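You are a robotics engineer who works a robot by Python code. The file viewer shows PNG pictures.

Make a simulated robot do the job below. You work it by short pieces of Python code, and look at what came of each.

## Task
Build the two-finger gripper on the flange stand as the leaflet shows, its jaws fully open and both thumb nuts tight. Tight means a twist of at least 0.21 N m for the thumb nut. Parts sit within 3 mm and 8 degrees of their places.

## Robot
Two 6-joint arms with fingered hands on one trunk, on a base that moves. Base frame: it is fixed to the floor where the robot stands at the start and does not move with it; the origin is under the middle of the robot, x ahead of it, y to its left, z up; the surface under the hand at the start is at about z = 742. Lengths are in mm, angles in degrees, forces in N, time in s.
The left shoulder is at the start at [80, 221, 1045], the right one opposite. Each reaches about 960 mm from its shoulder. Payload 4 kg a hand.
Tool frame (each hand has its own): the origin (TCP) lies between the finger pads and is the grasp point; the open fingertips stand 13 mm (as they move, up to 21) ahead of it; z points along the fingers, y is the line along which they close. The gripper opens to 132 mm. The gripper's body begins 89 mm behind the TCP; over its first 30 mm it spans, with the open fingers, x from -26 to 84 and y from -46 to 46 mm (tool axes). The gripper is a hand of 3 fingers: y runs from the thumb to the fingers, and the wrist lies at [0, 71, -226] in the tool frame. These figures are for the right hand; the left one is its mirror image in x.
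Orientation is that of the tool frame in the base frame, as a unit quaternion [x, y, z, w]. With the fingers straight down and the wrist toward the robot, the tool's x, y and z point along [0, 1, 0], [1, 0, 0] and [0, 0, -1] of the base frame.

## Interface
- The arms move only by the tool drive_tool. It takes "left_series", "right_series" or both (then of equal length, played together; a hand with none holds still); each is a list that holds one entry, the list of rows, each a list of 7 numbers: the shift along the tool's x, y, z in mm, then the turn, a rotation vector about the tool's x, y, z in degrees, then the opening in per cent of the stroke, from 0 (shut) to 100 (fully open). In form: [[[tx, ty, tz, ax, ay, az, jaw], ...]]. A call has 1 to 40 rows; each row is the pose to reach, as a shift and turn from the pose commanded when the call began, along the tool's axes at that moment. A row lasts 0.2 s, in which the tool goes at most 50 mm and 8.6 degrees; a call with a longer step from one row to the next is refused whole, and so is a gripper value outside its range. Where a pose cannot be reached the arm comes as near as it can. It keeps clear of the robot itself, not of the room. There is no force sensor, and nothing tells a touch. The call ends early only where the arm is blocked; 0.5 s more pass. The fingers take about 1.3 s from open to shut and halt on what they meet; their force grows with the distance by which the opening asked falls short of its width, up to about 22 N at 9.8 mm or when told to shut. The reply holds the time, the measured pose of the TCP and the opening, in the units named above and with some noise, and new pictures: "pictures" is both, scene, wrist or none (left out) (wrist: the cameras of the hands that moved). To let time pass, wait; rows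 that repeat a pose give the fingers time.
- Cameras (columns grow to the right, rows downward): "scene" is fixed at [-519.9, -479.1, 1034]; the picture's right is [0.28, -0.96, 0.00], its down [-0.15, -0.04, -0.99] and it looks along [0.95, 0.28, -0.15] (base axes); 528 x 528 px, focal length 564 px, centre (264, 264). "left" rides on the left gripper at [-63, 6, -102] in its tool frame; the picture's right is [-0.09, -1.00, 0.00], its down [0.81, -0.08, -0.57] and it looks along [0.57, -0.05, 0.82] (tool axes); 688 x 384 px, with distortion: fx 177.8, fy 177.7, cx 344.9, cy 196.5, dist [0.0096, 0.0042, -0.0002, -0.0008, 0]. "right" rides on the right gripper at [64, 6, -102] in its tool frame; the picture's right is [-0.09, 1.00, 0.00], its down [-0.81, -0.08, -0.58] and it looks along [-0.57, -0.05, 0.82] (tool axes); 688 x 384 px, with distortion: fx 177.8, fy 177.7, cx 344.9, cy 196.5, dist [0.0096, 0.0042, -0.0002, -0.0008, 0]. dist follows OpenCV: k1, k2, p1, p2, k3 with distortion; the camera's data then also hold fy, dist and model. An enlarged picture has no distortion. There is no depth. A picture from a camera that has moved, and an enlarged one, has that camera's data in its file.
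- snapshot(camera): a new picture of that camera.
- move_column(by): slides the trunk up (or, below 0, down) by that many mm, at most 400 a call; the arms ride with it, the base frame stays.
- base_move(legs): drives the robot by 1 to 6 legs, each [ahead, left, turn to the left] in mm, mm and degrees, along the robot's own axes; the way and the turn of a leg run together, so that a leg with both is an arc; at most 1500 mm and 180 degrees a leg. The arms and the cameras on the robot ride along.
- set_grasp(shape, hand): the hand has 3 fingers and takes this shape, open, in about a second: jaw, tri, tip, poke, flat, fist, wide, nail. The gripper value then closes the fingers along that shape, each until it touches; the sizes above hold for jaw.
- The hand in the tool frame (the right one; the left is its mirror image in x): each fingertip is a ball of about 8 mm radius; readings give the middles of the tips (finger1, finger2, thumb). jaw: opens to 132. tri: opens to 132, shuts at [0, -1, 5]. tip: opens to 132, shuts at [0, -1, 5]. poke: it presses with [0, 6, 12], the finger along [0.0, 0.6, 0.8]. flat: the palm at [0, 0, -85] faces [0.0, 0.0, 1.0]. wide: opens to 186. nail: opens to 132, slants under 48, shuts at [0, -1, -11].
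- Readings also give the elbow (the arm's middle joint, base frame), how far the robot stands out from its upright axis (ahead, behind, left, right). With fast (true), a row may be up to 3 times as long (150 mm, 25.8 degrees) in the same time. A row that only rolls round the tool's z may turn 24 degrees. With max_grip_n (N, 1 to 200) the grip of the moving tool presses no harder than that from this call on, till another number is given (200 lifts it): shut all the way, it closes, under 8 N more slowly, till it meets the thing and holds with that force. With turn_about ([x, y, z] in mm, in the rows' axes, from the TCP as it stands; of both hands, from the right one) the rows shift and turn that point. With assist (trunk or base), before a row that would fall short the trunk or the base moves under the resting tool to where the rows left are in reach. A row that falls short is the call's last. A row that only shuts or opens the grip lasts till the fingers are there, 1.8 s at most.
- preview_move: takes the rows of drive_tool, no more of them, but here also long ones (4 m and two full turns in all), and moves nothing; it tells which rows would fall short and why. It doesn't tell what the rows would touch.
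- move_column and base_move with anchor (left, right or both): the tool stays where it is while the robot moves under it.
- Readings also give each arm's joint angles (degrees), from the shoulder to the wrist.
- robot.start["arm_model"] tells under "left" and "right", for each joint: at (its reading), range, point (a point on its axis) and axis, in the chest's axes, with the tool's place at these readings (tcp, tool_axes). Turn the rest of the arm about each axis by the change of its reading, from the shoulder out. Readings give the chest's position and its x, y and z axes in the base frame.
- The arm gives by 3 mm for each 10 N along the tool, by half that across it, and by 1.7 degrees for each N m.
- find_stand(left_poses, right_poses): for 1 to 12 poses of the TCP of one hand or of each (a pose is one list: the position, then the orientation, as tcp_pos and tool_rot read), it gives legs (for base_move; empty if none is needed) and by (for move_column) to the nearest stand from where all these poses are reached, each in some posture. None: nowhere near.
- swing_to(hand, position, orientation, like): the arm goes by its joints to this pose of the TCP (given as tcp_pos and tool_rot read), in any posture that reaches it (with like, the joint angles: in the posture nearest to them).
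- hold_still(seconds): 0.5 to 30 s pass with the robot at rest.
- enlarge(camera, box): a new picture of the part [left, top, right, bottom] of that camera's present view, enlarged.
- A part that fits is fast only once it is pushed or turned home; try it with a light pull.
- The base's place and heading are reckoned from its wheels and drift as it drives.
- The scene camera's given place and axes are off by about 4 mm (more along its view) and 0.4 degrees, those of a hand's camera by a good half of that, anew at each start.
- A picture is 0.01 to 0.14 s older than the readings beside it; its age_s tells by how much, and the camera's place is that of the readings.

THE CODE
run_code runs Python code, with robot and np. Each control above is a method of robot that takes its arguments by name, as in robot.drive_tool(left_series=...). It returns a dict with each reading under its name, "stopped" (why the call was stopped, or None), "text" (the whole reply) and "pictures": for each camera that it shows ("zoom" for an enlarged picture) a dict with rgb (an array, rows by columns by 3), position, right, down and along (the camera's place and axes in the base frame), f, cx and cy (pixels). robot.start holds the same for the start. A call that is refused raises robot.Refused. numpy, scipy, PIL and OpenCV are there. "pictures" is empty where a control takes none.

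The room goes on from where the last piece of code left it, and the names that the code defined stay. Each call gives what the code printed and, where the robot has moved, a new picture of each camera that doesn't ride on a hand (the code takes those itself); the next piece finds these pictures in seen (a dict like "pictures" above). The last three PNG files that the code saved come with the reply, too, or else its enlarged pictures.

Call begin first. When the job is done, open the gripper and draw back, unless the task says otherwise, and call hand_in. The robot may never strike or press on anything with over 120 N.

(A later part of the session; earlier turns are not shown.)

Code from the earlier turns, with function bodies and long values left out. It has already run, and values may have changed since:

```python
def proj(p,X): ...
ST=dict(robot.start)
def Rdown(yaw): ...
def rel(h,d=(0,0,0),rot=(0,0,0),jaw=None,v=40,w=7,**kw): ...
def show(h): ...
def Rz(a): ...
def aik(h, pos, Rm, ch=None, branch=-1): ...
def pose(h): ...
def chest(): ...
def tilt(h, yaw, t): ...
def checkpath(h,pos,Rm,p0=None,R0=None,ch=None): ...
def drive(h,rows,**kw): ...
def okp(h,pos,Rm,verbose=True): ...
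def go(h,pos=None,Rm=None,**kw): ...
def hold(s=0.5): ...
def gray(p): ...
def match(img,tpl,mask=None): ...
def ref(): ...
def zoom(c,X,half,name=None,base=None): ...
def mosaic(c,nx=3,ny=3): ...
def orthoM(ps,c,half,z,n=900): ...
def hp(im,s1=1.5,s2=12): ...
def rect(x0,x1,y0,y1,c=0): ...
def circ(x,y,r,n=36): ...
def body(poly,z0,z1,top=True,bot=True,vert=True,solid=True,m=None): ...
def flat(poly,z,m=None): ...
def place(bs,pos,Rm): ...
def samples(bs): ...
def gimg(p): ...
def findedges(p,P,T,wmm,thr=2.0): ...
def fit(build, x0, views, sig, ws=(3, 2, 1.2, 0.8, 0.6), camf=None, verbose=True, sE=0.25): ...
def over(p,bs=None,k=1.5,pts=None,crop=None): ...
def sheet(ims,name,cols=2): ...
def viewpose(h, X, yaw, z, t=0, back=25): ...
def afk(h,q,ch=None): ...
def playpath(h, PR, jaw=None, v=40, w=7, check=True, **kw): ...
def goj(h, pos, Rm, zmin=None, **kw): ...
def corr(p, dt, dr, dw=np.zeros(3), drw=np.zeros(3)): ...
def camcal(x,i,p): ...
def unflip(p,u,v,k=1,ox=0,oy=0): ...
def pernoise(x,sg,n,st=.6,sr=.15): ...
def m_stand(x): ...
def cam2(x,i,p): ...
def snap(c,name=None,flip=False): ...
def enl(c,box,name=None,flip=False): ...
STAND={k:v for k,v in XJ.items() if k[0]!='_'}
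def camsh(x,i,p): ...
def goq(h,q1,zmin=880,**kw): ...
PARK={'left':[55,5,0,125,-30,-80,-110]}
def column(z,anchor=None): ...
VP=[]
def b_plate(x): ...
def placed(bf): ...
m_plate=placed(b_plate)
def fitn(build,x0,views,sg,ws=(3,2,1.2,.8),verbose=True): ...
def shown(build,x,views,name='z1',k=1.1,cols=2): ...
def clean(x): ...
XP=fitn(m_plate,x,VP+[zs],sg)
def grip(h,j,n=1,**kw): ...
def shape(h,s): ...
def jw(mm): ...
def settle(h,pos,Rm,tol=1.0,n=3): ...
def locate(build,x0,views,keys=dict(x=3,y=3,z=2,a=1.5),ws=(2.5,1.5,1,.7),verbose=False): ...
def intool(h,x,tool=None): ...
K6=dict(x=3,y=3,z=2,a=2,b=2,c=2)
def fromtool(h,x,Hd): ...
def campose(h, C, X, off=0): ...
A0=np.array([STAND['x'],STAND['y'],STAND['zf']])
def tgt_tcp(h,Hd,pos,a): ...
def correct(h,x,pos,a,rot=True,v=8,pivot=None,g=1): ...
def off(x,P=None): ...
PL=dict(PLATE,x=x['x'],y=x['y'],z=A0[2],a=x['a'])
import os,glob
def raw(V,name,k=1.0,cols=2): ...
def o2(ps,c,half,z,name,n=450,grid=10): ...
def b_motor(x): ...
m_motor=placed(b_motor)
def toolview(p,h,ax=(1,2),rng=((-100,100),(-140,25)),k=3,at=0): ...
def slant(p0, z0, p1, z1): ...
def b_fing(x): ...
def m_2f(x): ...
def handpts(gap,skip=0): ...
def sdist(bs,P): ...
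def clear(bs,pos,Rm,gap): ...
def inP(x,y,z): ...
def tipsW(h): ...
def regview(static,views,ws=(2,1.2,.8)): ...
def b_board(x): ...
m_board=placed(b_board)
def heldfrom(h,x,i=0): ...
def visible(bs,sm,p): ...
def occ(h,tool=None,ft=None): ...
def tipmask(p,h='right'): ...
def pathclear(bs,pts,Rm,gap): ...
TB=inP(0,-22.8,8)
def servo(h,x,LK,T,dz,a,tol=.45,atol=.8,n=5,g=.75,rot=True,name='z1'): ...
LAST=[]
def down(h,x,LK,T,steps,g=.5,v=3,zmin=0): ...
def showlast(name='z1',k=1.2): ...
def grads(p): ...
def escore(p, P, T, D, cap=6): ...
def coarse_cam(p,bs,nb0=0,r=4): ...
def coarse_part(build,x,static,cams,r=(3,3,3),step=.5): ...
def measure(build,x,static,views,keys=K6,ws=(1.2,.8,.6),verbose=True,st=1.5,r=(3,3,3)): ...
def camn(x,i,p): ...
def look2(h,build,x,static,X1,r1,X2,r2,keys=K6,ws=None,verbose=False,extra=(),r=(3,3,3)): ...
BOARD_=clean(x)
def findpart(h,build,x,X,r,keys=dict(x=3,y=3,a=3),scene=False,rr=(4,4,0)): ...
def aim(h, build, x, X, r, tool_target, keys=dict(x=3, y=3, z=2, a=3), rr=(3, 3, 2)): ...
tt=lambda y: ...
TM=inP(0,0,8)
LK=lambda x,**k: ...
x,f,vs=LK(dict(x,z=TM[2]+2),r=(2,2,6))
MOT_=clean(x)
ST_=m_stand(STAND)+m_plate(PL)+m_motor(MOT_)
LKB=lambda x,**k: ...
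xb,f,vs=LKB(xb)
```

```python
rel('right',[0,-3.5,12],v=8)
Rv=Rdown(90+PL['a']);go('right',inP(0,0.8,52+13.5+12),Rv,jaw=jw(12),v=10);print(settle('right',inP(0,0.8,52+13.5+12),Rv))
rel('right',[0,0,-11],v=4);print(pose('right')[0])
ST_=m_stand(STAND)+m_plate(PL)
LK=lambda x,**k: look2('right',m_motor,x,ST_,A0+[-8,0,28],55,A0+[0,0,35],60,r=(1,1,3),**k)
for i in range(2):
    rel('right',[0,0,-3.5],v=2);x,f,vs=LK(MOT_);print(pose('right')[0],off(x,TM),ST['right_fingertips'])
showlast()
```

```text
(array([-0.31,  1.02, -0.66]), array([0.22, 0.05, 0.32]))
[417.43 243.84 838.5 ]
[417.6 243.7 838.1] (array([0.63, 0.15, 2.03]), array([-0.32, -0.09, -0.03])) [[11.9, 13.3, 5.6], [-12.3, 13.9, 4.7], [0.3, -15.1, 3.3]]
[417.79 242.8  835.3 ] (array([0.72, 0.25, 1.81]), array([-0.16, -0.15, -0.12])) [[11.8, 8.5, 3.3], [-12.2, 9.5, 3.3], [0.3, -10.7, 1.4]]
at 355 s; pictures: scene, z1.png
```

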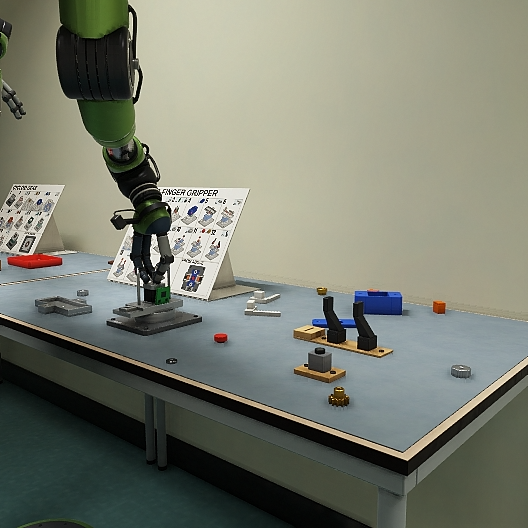

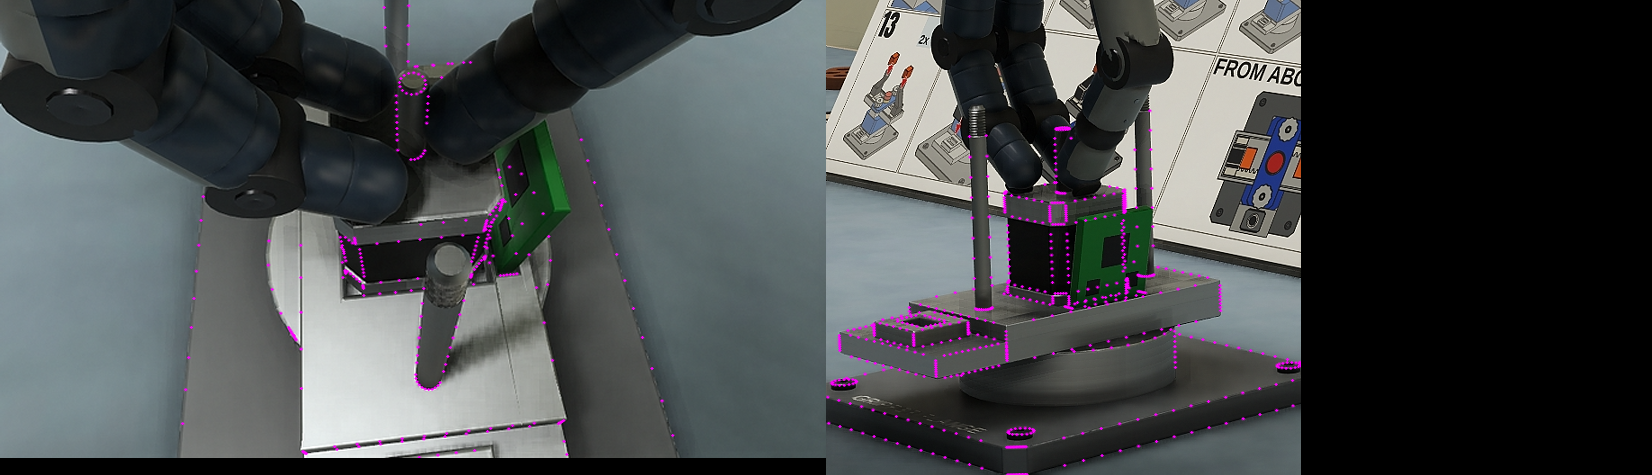

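```python
rel('right',[0,0,20],v=6)
fl=glob.glob('pics/*zoom*');print(len(fl),sorted(fl)[:5])
ims=[]
for i in (0,2):
    p=camn(XP,i,VP[i]);o=np.array([XP['x'],XP['y'],XP['z']])
    pts=[o+Rz(XP['a'])@np.array([17.75,yy,zz]) for zz,yy in ((13.6,-12),(12.6,-6),(10,0),(8,6),(6,12))]
    im=over(p,k=5,pts=pts);u,v=proj(p,pts[2])[0];u=int((688-u)*5);v=int((p['rgb'].shape[0]-v)*5);ims.append(im[v-200:v+200,u-350:u+350])
sheet(ims,'z1')
```

```text
374 ['pics/005_zoom.json', 'pics/005_zoom.png', 'pics/006_zoom.json', 'pics/006_zoom.png', 'pics/007_zoom.json']
at 357 s; pictures: scene, z1.png
```

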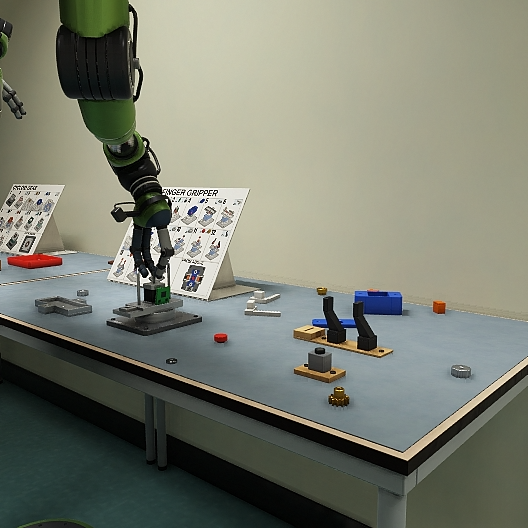

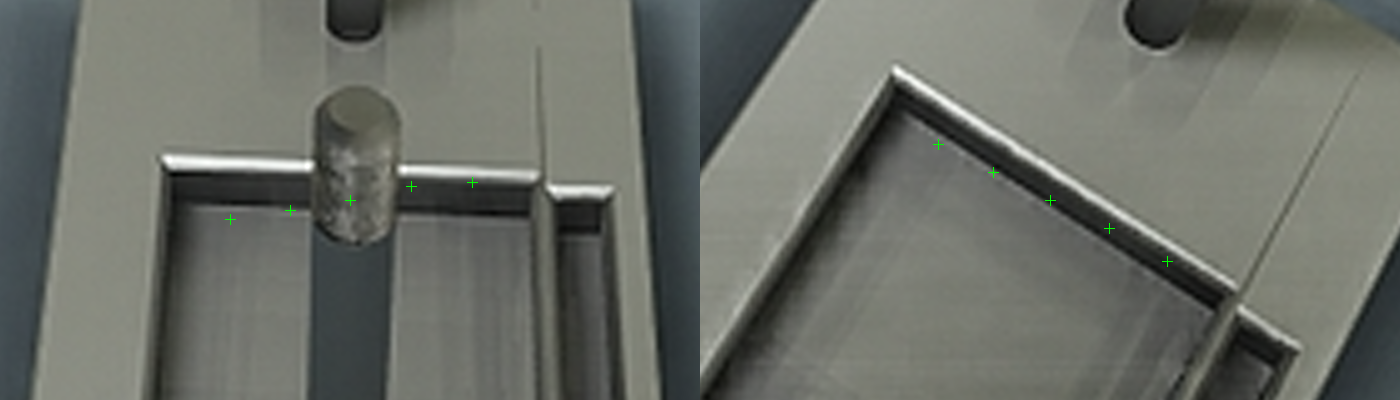

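```python
rel('right',[0,0,30],v=15);go('right',[430,120,930],Rdown(100))
go('left',[470,640,1060],tilt('left',-120,10)) if okp('left',[470,640,1060],tilt('left',-120,10)) else goj('left',[470,640,1060],tilt('left',-120,10))
show('left')
pL,RL=campose('left',np.array([440,450,860.]),A0+[0,0,25],-5);print(pL,RL[:,2],aik('left',pL,RL)[:2],checkpath('left',pL+[0,60,60],RL))
zs=zoom('scene',A0+[0,0,30],40);sheet([over(zs,m_plate(PL)+m_motor(MOT_),k=1.6),over(zs,k=1.6)],'z1')
```

```text
left [ 470.14  637.88 1060.8 ] yaw -119.8 z [0.149, -0.085, -0.985] gap 131.9 q [  20.1  -23.7    0.   131.4  -19.2  -71.2 -136.4] t 362.0
[434.27 340.96 808.87] [-0.06 -0.54 -0.84] (array([-14.56, -18.79,   0.  ,  77.76,  59.13, -21.91, 151.27]), np.float64(20.728125192517155)) (np.float64(-7.5), np.float64(356.3), array([  3.79, -24.59,   0.  ,  93.35,  52.89, -41.  , 149.05]))
at 362 s; pictures: scene, z1.png
```

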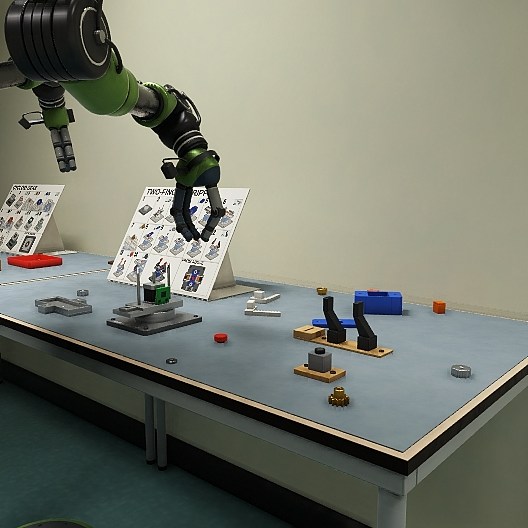

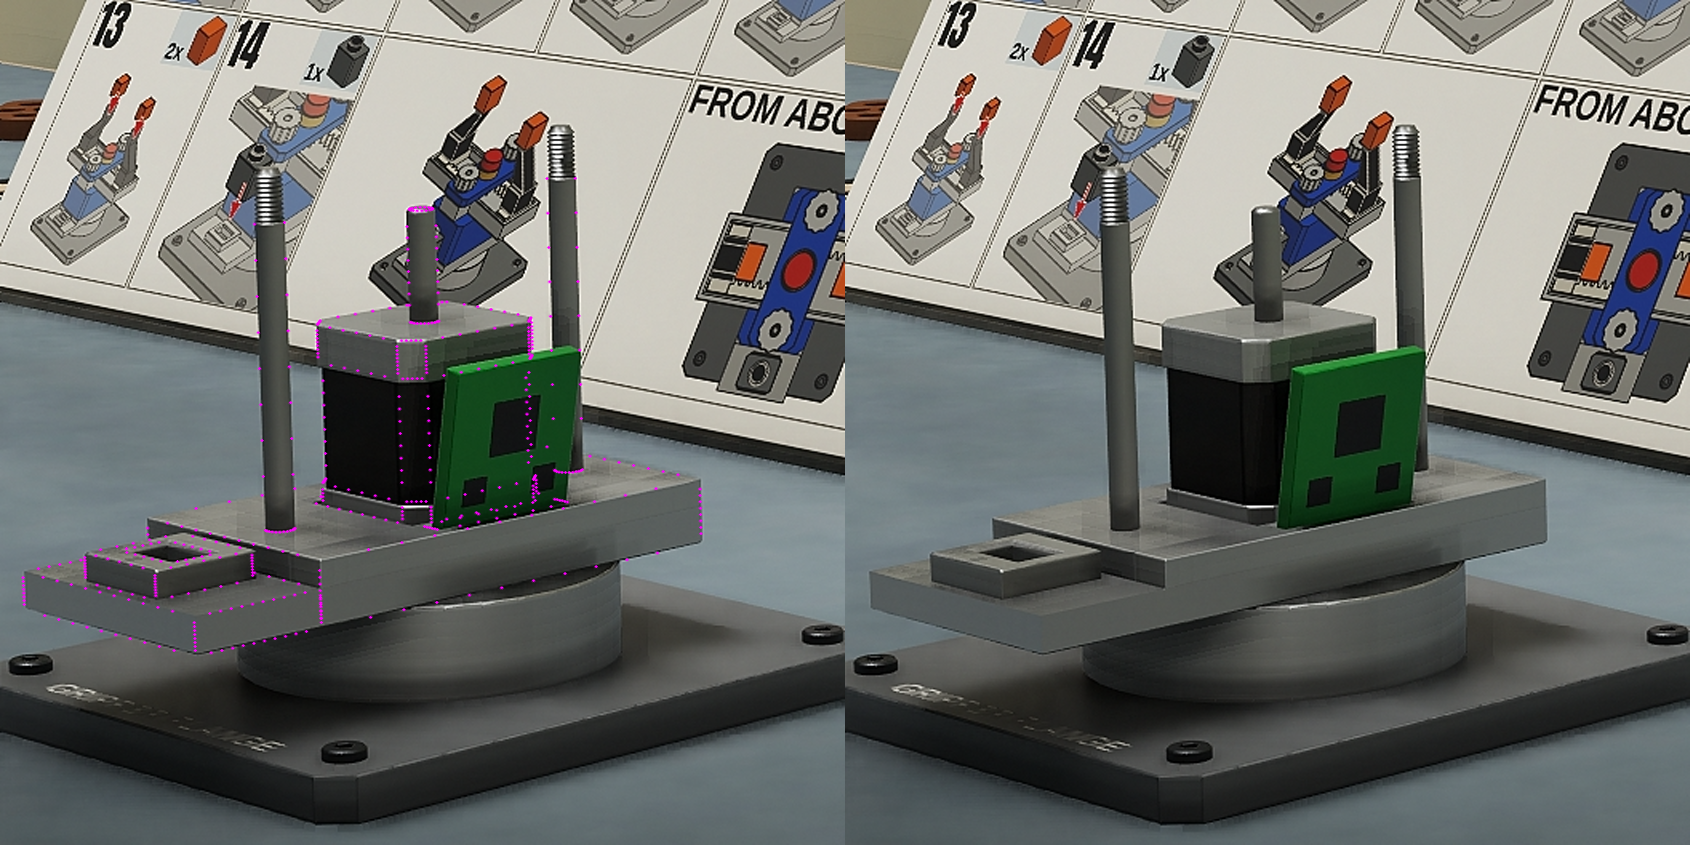

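```python
MOT_=dict(MOT_,x=inP(.55,.1,0)[0],y=inP(.55,.1,0)[1],z=TM[2]+1.9,a=-.3,b=0,c=0)
go('right',inP(0,0,125),Rv,jaw=jw(74));print(settle('right',inP(0,0,125),Rv))
go('right',inP(0,0,50),Rv,v=12);print(settle('right',inP(0,0,50),Rv))
ST_=m_stand(STAND)+m_plate(PL)+m_motor(MOT_)
LKB=lambda x,**k: look2('right',m_board,x,ST_,A0+[-8,-10,28],50,A0+[0,0,35],55,keys=dict(x=.7,y=.7,z=.7,a=2,b=2,c=5),r=(.5,.5,.5),**k)
xb,f,vs=LKB(dict(BOARD_,c=-9,y=BOARD_['y']+.3));print(off(xb,TB))
th=lambda x: tipsW('right')[2]+[x['_0x'],x['_0y'],x['_0z']]-inP(0,0,0)
print(th(xb),ST['right_finger_gap'])
drive('right',[[0,0,0,0,0,0,jw(g)] for g in (70,66,62,58,54)]);print(ST['right_finger_gap'])
xb,f,vs=LKB(dict(xb,c=-5));print(off(xb,TB),th(xb));showlast()
```

```text
(array([-0.62,  0.18,  0.24]), array([ 0.06,  0.25, -0.01]))
(array([-0.76,  1.22,  0.54]), array([-0.11, -0.02,  0.46]))
(array([0.41, 0.11, 0.59]), array([179.24,  -0.1 , -10.13]))
[ -0.37 -48.12  44.77] 74.1
53.6
(array([-0.05,  0.77,  1.01]), array([179.09,  -0.08,  -4.33])) [  0.02 -38.17  43.99]
at 370 s; pictures: scene, z1.png
```

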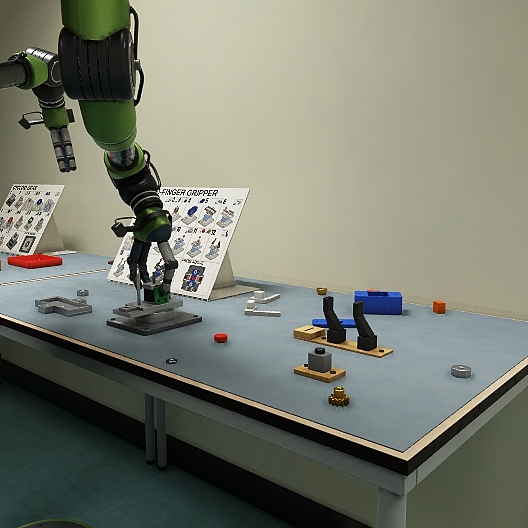

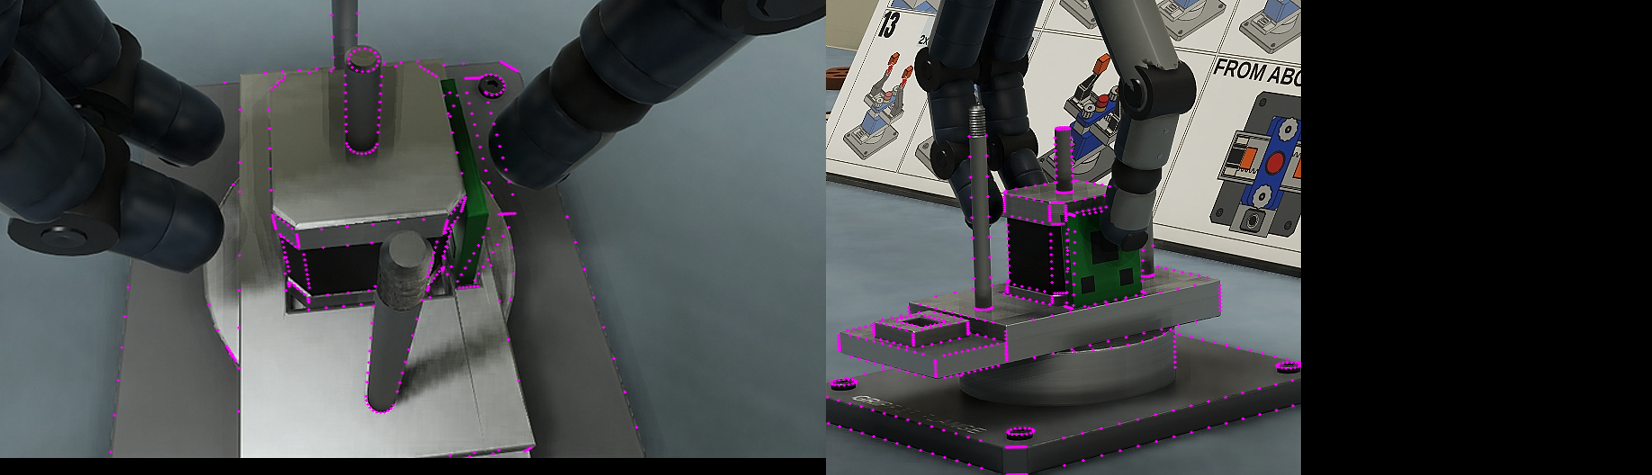

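```python
grip('right',jw(66));rel('right',[0,0,45],v=10)
xb,f,vs=LKB(dict(BOARD_,c=3));print(off(xb,TB));showlast()
```

```text
(array([0.53, 0.37, 0.23]), array([179.78,   0.21,   4.15]))
at 373 s; pictures: scene, z1.png
```

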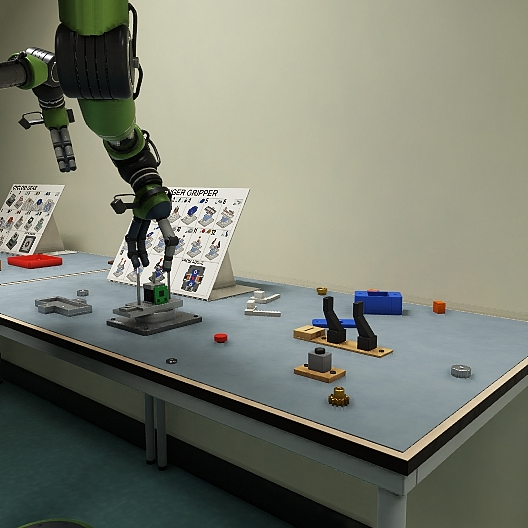

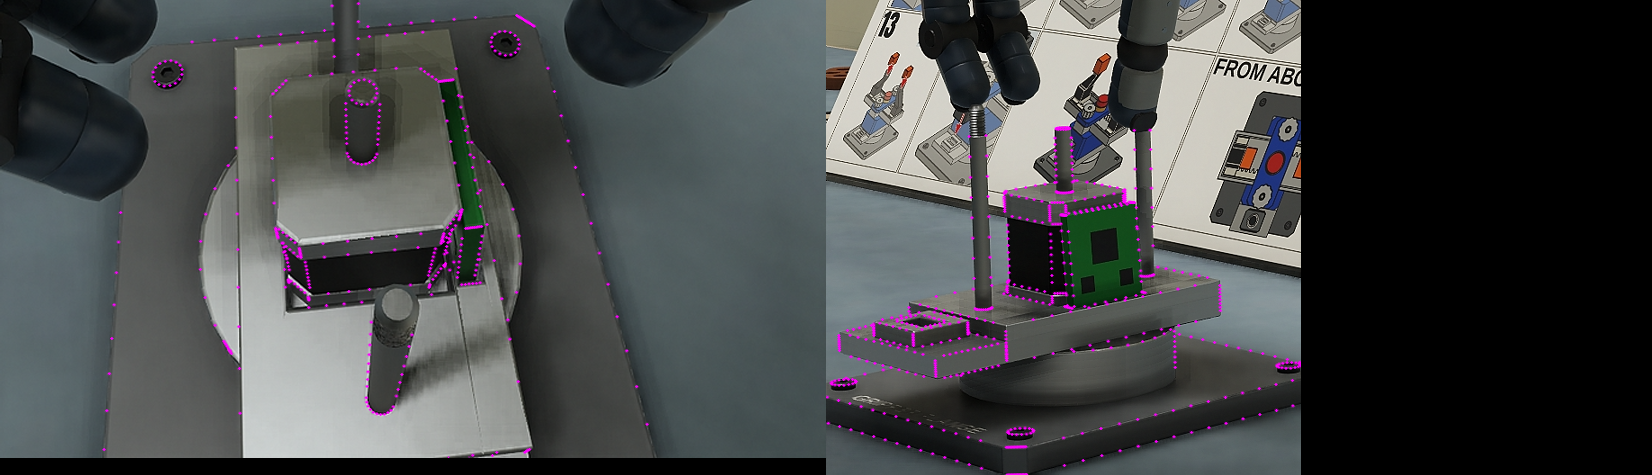

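```python
BOARD_=clean(xb)
go('right',[430,200,930],Rdown(100),jaw=100);goq('left',PARK['left'])
go('right',[520,40,1000],Rdown(100))
goj('right',[600,-40,1060],Rdown(-120),zmin=900);show('right')
column(1500);column(1380,'right');show('right')
HC=np.array([807,-45,765.])
go('right',[770,-60,920],Rdown(-149));hold(.5);VH=[zoom('right',HC,75)];b=snap('right','z2')
```

```text
goq box [ 455.  638. 1061.] [ 504.  959. 1221.]
goj box [524. -61. 999.] [ 669.   54. 1060.] tilt 47
right [ 598.64  -37.17 1063.  ] yaw -119.5 z [0.001, -0.012, -1.0] gap 131.9 q [  25.7    5.     0.   105.8   40.7 -102.9  106.5] t 386.5
NOTE right hand out of reach, approached as far as the arm can: row 1
right [599.48 -35.37 989.5 ] yaw -119.5 z [0.001, -0.012, -1.0] gap 131.9 q [  25.7   10.4    0.   115.8   44.2 -114.3  117.4] t 390.2
at 393 s; pictures: scene, z2.png
```

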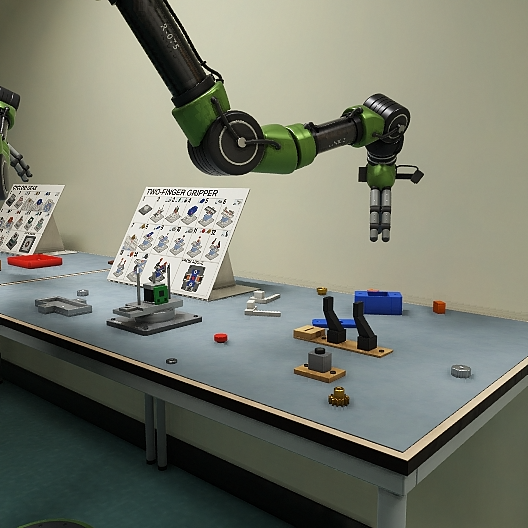

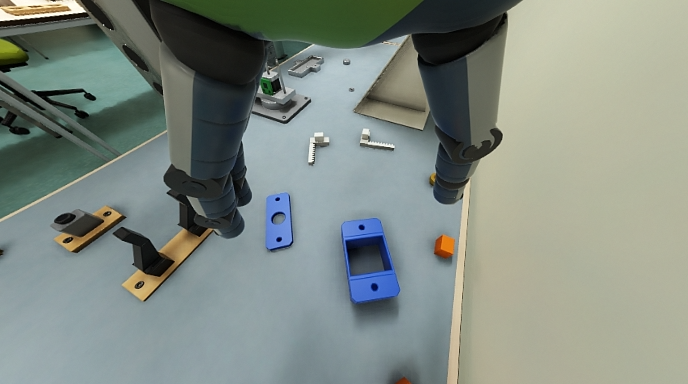

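```python
print(chest()[0]);column(1350,'right');print(chest()[0]);show('right')
go('right',[790,-20,880],Rdown(-149));hold(.5);VH.append(zoom('right',HC,70))
go('right',[760,-45,880],Rdown(-120));hold(.5);VH.append(zoom('right',HC,70))
VH.append(zoom('scene',HC,70));raw(VH,'z1',1.1);o2(VH[1:3],HC[:2],70,780,'z2',n=700)
```

```text
[ 118.67  297.27 1407.4 ]
[ 117.64  297.13 1350.2 ]
right [771.34 -64.04 921.1 ] yaw -149.2 z [-0.0, 0.006, -1.0] gap 131.9 q [ 19.7  28.8   0.   86.   30.  -86.9 136. ] t 394.1
at 398 s; pictures: scene, z1.png, z2.png
```

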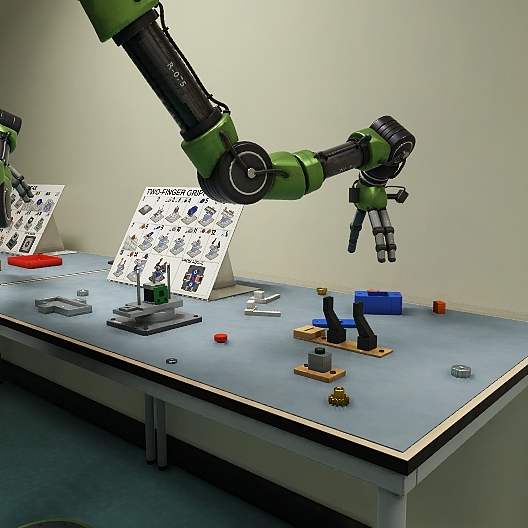

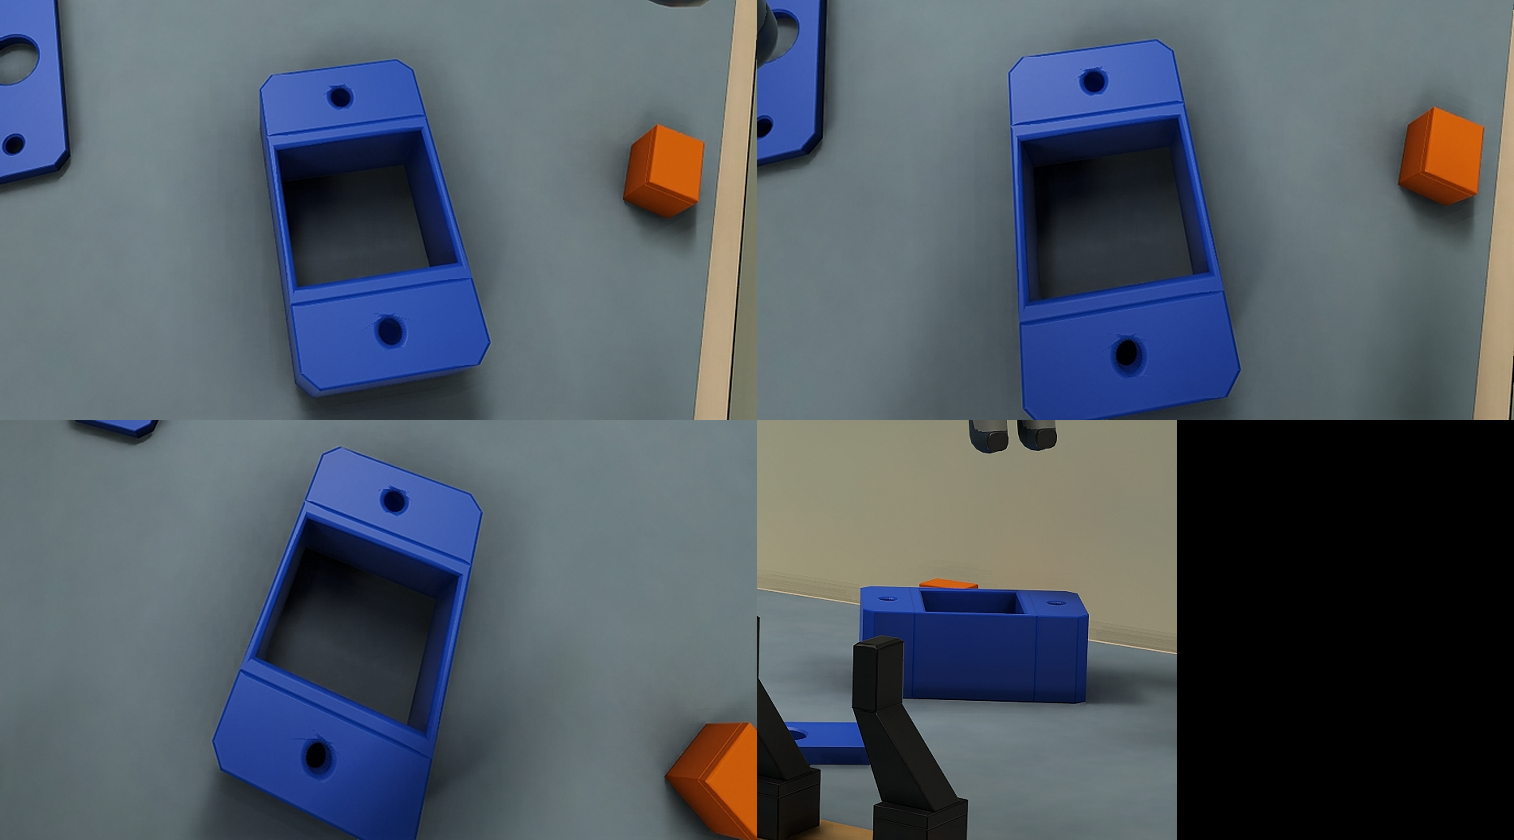

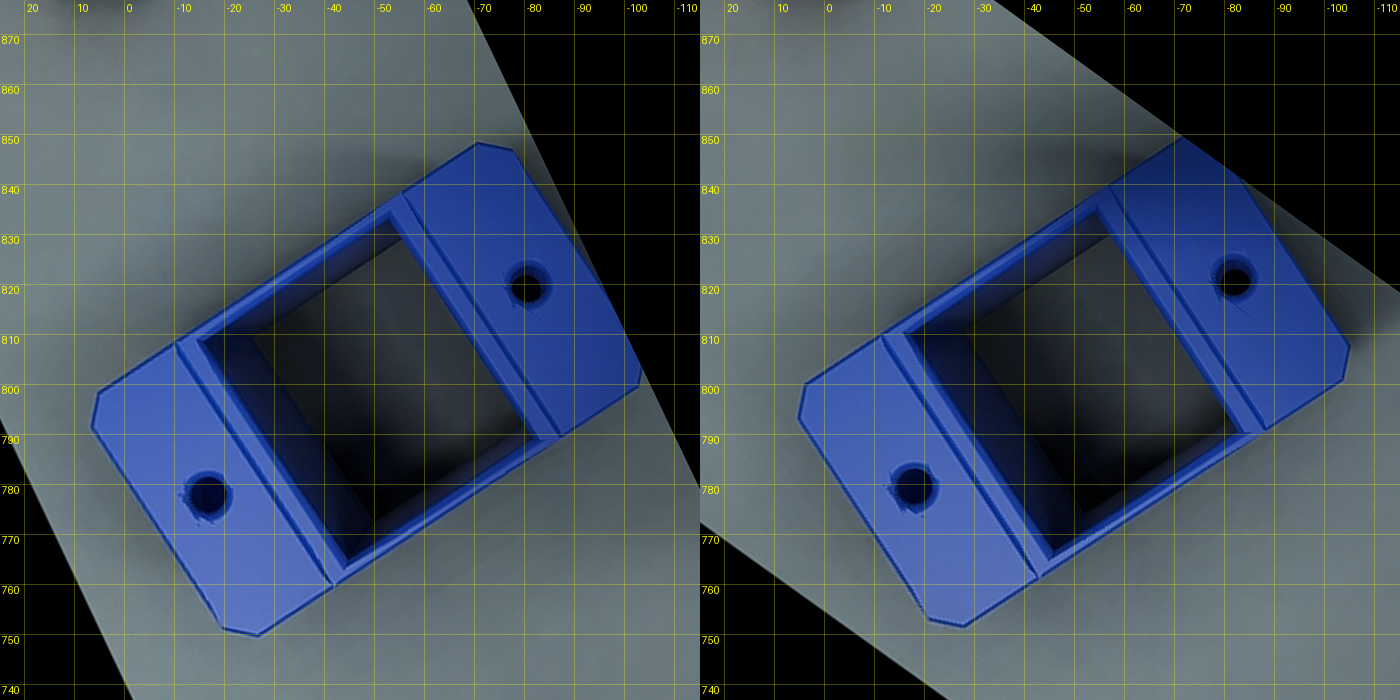

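```python
def b_hous(x):
    return [body(rect(-50,50,-x['W']/2,x['W']/2,5),0,x['h'],m=10),flat(circ(38,0,x['rh'],20),x['h']),flat(circ(-38,0,x['rh'],20),x['h']),flat(rect(-x['cl'],x['cl'],-x['cw'],x['cw']),x['h']-.5,m=6)]
m_hous=placed(b_hous)
x=dict(x=799.5,y=-49.5,z=742,a=-56.7,W=58,h=38,rh=4.7,cl=22.5,cw=26.5)
XH=fitn(m_hous,x,VH,dict(x=2,y=2,z=1,a=2,W=.5,h=1.5,rh=.4,cl=1,cw=1),ws=(2,1.2,.8));shown(m_hous,XH,VH,'z1',.9);HOUS=clean(XH)
Rg=Rdown(HOUS['a']-90);tt=lambda y: np.array([y['x'],y['y'],y['z']+y['h']-10+5])
go('right',tt(HOUS)+[0,0,60],Rg,jaw=jw(82));go('right',tt(HOUS)+[0,0,25],Rg,v=12)
xh,d=aim('right',m_hous,HOUS,HC,65,tt);print(d)
rel('right',d,v=6)
xh,d=aim('right',m_hous,xh,HC,65,tt);print(d);showlast('z2')
```

```text
fit {'x': (799.82, 0.35), 'y': (-49.65, 0.35), 'z': (741.19, 0.48), 'a': (-56.86, 0.15), 'W': (57.9, 0.23), 'h': (39.94, 0.24), 'rh': (4.15, 0.1), 'cl': (22.5, 1.0), 'cw': (26.5, 1.0)} n [182, 108, 109, 166] med [0.21, 0.16, 0.19, 0.1]
fit {'x': (801.54, 0.12), 'y': (-49.66, 0.12), 'z': (741.63, 0.23), 'a': (-56.68, 0.29)} n [145] med [0.09]
[  4.37   0.14 -25.13]
fit {'x': (799.99, 0.13), 'y': (-49.15, 0.13), 'z': (741.69, 0.2), 'a': (-56.71, 0.3)} n [146] med [0.12]
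[-2.31  0.86 -1.47]
at 402 s; pictures: scene, z1.png, z2.png
```

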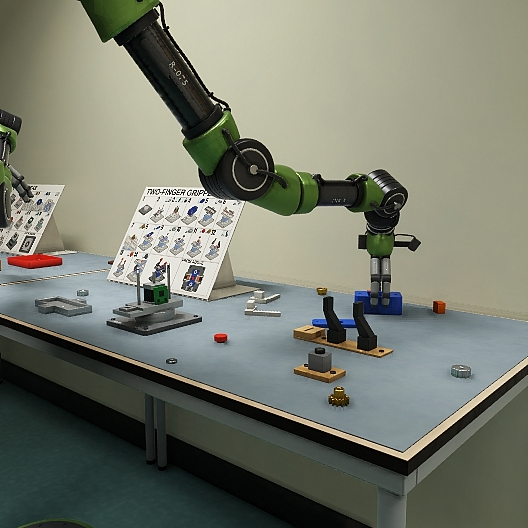

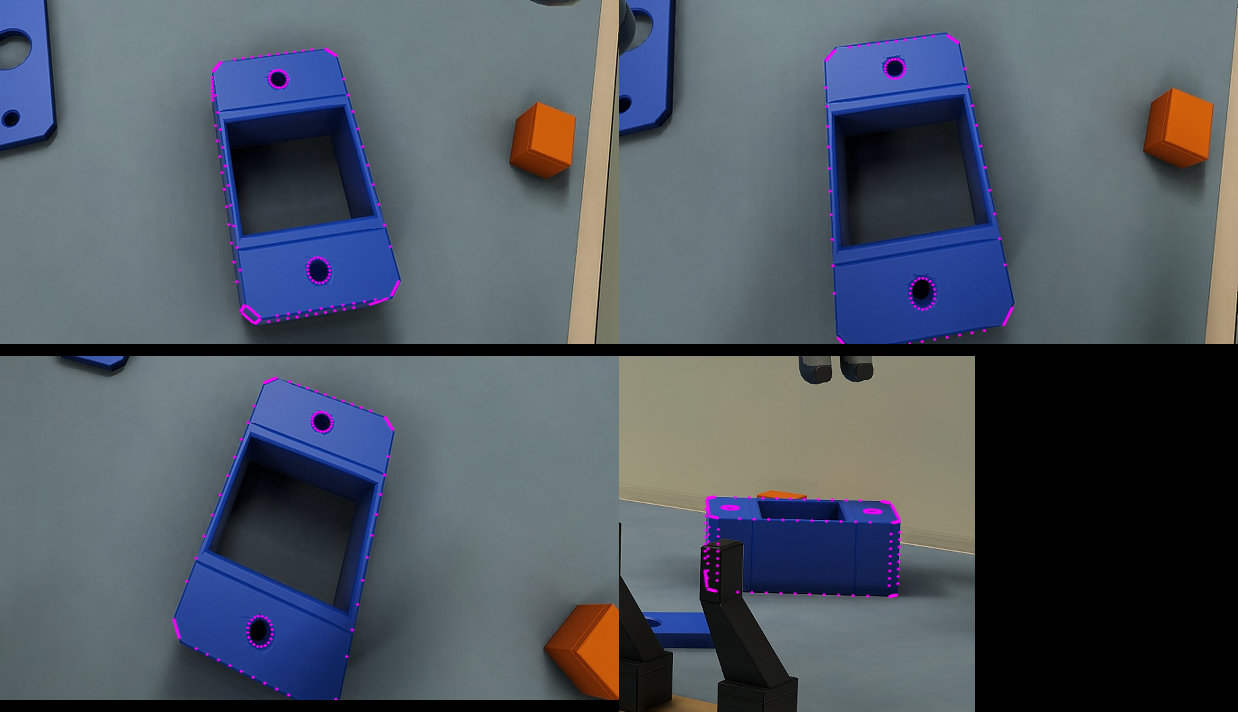

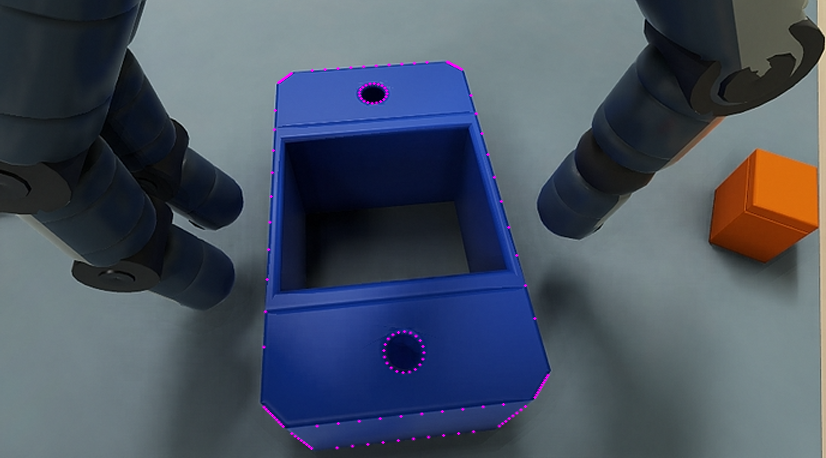

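```python
def b_hous(x):
    return [body(rect(-50,50,-x['W']/2,x['W']/2,5),0,x['h'],m=10),flat(circ(38,0,x['rh'],20),x['h']),flat(circ(-38,0,x['rh'],20),x['h'])]
m_hous=placed(b_hous)
def gripheld(h,build,x,w,force,r,lift=12,X=None):
    grip(h,jw(w+4));grip(h,0,3,max_grip_n=force);print('gap',ST[h+'_finger_gap'],ST[h+'_fingertips'])
    rel(h,[0,0,lift],v=4);hold(.5)
    y=dict(x,z=x['z']+lift-1);y.setdefault('b',0);y.setdefault('c',0)
    y=findpart(h,build,y,X if X is not None else pose(h)[0]+[0,0,-10],r,K6,(2.5,2.5,2.5));return y,intool(h,y)
rel('right',d*.8,v=3)
xh,HH=gripheld('right',m_hous,xh,58,15,65);print(HH[0]);showlast('z2')
go('right',[780,-50,900],v=20);go('right',[650,-30,900],v=25)
column(1575);show('right')
TH_=inP(0,0,14)
pH,RH=tgt_tcp('right',HH,TH_,PL['a']);print(pH,RH[:,1],[round(aik('right',pH+[0,0,dz],RH)[1],1) for dz in (0,80,110,130)])
```

```text
gap 52.9 [[11.3, 35.2, 5.5], [-11.9, 34.9, 4.7], [-0.1, -35.0, 3.4]]
fit {'x': (797.48, 0.26), 'y': (-49.68, 0.22), 'z': (755.08, 0.26), 'a': (-56.78, 0.3), 'b': (0.19, 0.33), 'c': (0.12, 0.53)} n [146] med [0.06]
[-1.16 -0.29 33.31]
right [ 649.11  -29.18 1122.7 ] yaw -147.2 z [-0.002, -0.006, -1.0] gap 52.9 q [ 20.5   9.9   0.  110.7  30.6 -93.2 136.4] t 414.2
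[418.63 243.06 817.86] [-0.01 -1.    0.01] [np.float64(50.1), np.float64(44.3), np.float64(38.6), np.float64(35.0)]
at 414 s; pictures: scene, z2.png
```

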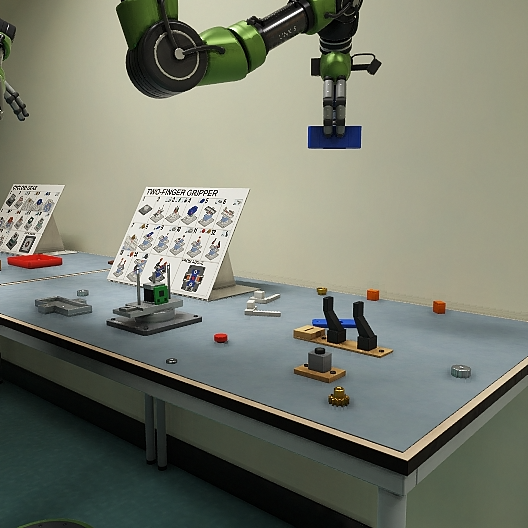

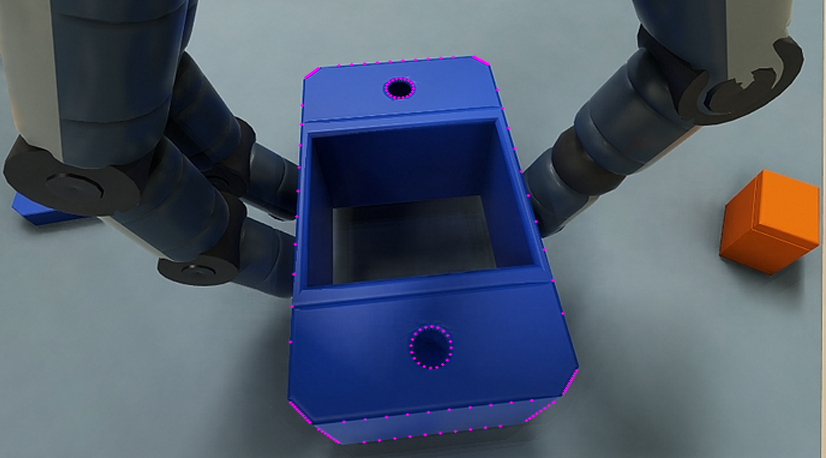

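```python
go('right',[520,80,1000],Rdown(-115),v=25);go('right',pH+[0,0,110],RH,v=25);print(settle('right',pH+[0,0,110],RH))
go('left',[470,640,1060],tilt('left',-120,10))
for C,off_ in [([330,450,900],-20),([350,460,890],-15),([320,440,880],-10),([300,420,900],-15),([370,470,900],-20)]:
    p,Rm=campose('left',np.array(C,float),A0+[0,0,85],off_);print(C,off_,p,Rm[:,2],aik('left',p,Rm)[:2],checkpath('left',p,Rm)[:2],okp('left',p,Rm,False))
```

```text
(array([-0.07, -1.13, -2.14]), array([ 0.37, -0.38, -0.1 ]))
[330, 450, 900] -20 [374.49 360.56 832.49] [ 0.16 -0.37 -0.91] (array([-51.61, -30.62,   0.  ,  93.27, -53.07, -42.17, -62.59]), np.float64(35.375076198975464)) (np.float64(15.8), np.float64(4.9)) True
[350, 460, 890] -15 [387.87 358.96 836.22] [ 0.16 -0.5  -0.85] (array([-36.53, -31.6 ,   0.  ,  91.65, -52.79, -20.69, -71.05]), np.float64(34.3979961966365)) (np.float64(15.8), np.float64(7.6)) True
[320, 440, 880] -10 [375.97 340.87 840.3 ] [ 0.28 -0.56 -0.78] (array([-55.5 , -32.24,   0.  ,  89.3 , -71.32, -36.8 , -30.96]), np.float64(33.76176021559486)) (np.float64(15.7), np.float64(8.7)) False
[300, 420, 900] -15 [362.99 336.31 840.29] [ 0.26 -0.39 -0.88] (array([-68.78, -29.04,   0.  ,  92.57, -54.42, -60.27, -40.23]), np.float64(36.95880641628126)) (np.float64(15.7), np.float64(6.0)) True
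[370, 470, 900] -20 [396.5  373.28 833.08] [ 0.08 -0.4  -0.91] (array([ -31.09,  -29.99,    0.  ,   93.  ,  -33.65,  -21.82, -101.67]), np.float64(36.013011120524)) (np.float64(15.9), np.float64(4.1)) True
at 425 s; pictures: scene
```

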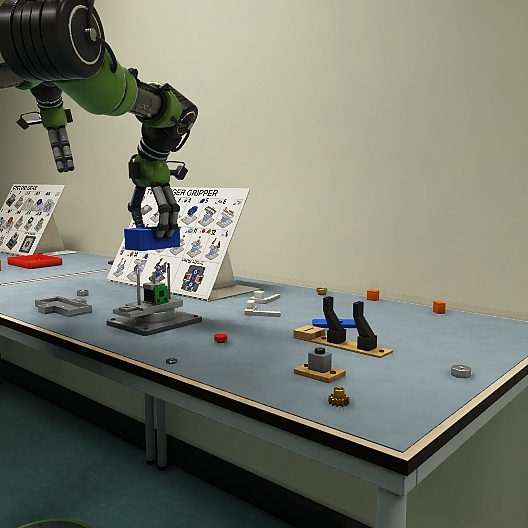

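```python
pL,RL=campose('left',np.array([345,470,895.]),A0+[0,0,80],-18);print(pL)
go('left',pL+[0,40,80],RL);go('left',pL,RL,v=20)
go('right',pH+[0,0,86],RH,v=10)
ST_=m_stand(STAND)+m_plate(PL)+m_motor(MOT_)+m_board(BOARD_)
def mkLK(h,build,static,specs,keys=K6):
    def LK(x,ws=None,r=(3,3,3),verbose=False,keys=keys):
        o=np.array([x['x'],x['y'],x['z']])
        vs=[tipmask(zoom(c,X(o) if callable(X) else X,rr)) for c,X,rr in specs]
        x,f=measure(build,x,static,vs,keys,(1.5,1,.7,.6),verbose,r=r);LAST[:]=[f,x,vs];return x,f,vs
    return LK
LK=mkLK('right',m_hous,ST_,[('right',lambda o:o+[15,0,10],75),('scene',A0+[0,0,70],85),('left',A0+[0,0,65],85)])
x,f,vs=LK(fromtool('right',xh,HH),verbose=True);print(off(x,TH_));showlast(k=1.1)
```

```text
[382.09 374.05 832.13]
left hand would fall short: row 1, 2, 3, 4, 5, 6, 7, 8 (row 1: the arm would meet the robot's body; short by 21.0 mm and 3.0 degrees; another posture of the arm reaches the last pose; with assist the robot looks for a place from which the rows are in reach)
Traceback (most recent call last):
  File "code85", line 3, in <module>
    go('left',pL+[0,40,80],RL);go('left',pL,RL,v=20)
    ~~^^^^^^^^^^^^^^^^^^^^^^^^
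  File "code16", line 13, in go
    if not okp(h,pos,Rm): raise Exception('preview bad')
                          ^^^^^^^^^^^^^^^^^^^^^^^^^^^^^^
Exception: preview bad
at 425 s; pictures: scene
```

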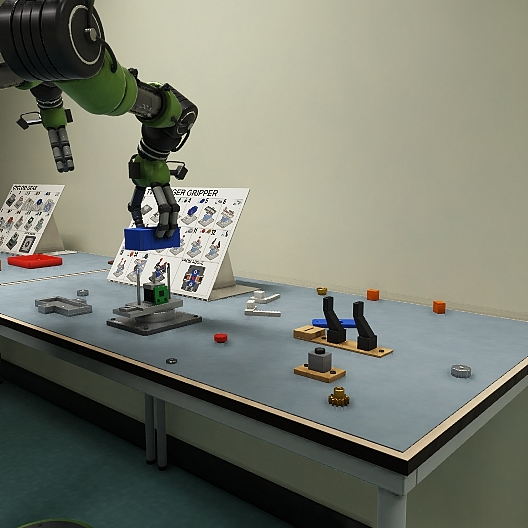

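```python
def left_view(C,X,off_):
    pL,RL=campose('left',np.array(C,float),X,off_)
    if pose('left')[0][1]>560:
        if pose('left')[0][1]>700: go('left',[490,640,1060],tilt('left',-115,5))
        go('left',[470,460,960],tilt('left',-130,5))
    go('left',pL,RL,v=25);show('left')
left_view([335,470,895],A0+[0,0,80],-18)
go('right',pH+[0,0,86],RH,v=10)
ST_=m_stand(STAND)+m_plate(PL)+m_motor(MOT_)+m_board(BOARD_)
def mkLK(h,build,static,specs,keys=K6):
    def LK(x,ws=None,r=(3,3,3),verbose=False,keys=keys):
        o=np.array([x['x'],x['y'],x['z']])
        vs=[tipmask(zoom(c,X(o) if callable(X) else X,rr)) for c,X,rr in specs]
        x,f=measure(build,x,static,vs,keys,(1.5,1,.7,.6),verbose,r=r);LAST[:]=[f,x,vs];return x,f,vs
    return LK
LK=mkLK('right',m_hous,ST_,[('right',lambda o:o+[15,0,10],75),('scene',A0+[0,0,70],85),('left',A0+[0,0,65],85)])
x,f,vs=LK(fromtool('right',xh,HH),verbose=True);print(off(x,TH_));showlast(k=1.1)
```

```text
left [374.39 377.66 831.7 ] yaw -160.1 z [0.152, -0.421, -0.894] gap 131.9 q [-41.3 -33.2   0.   93.4 -53.3 -29.2 -68.9] t 429.1
fit {'x': (419.68, 0.18), 'y': (244.16, 0.27), 'z': (870.24, 0.14), 'a': (-0.54, 0.21), 'b': (-0.41, 0.15), 'c': (0.14, 0.26)} n [262, 672, 642] med [0.22, 0.16, 0.18]
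  cam shifts [array([-0.49, -0.94, -1.37]), array([-0.33, -0.37,  0.  ]), array([-0.93,  0.39, -0.87])]
(array([ 2.02,  1.07, 85.7 ]), array([-0.54, -0.41,  0.14]))
at 431 s; pictures: scene, z1.png
```

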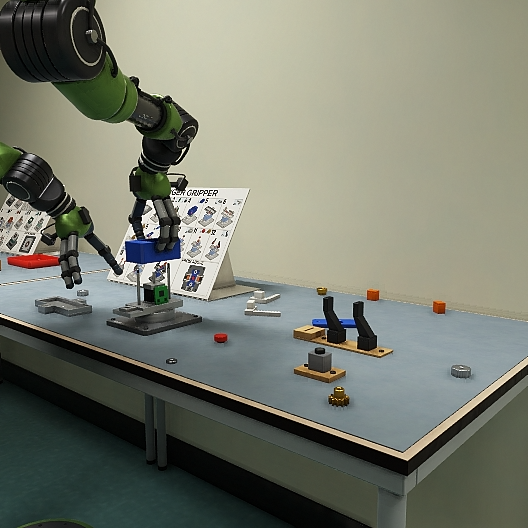

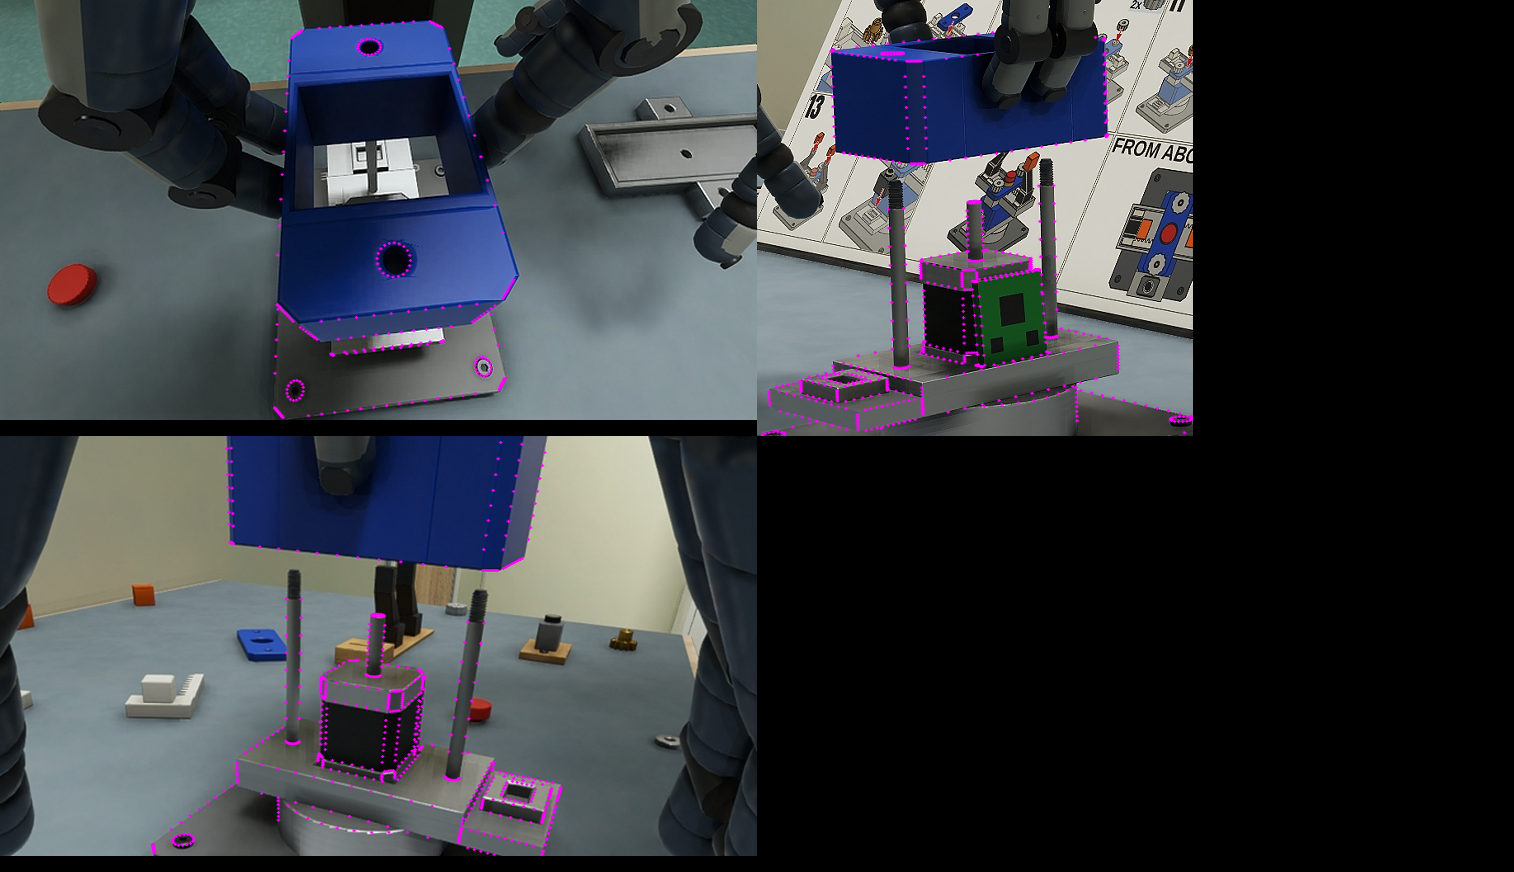

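```python
x=servo('right',x,LK,TH_,79,PL['a'],tol=.55,atol=.6,n=4)
x=down('right',x,LK,TH_,[4,4,5]);showlast(k=1.0)
```

```text
servo [ 1.48  0.17 79.44] [-0.26 -0.45  0.08]
servo [ 0.27  0.11 79.24] [-0.18 -0.46  0.03]
down 4 [-0.46 -0.5  75.23] [-0.22 -0.38  0.11] tcp [417.14 242.29 893.6 ] gap 53.2
down 4 [-0.46 -0.59 70.66] [-0.15 -0.33  0.02] tcp [416.62 242.71 889.2 ] gap 53.2
down 5 [ 0.44 -0.1  66.37] [-0.26 -0.32  0.22] tcp [419.1  243.06 885.2 ] gap 53.2
at 435 s; pictures: scene, z1.png
```

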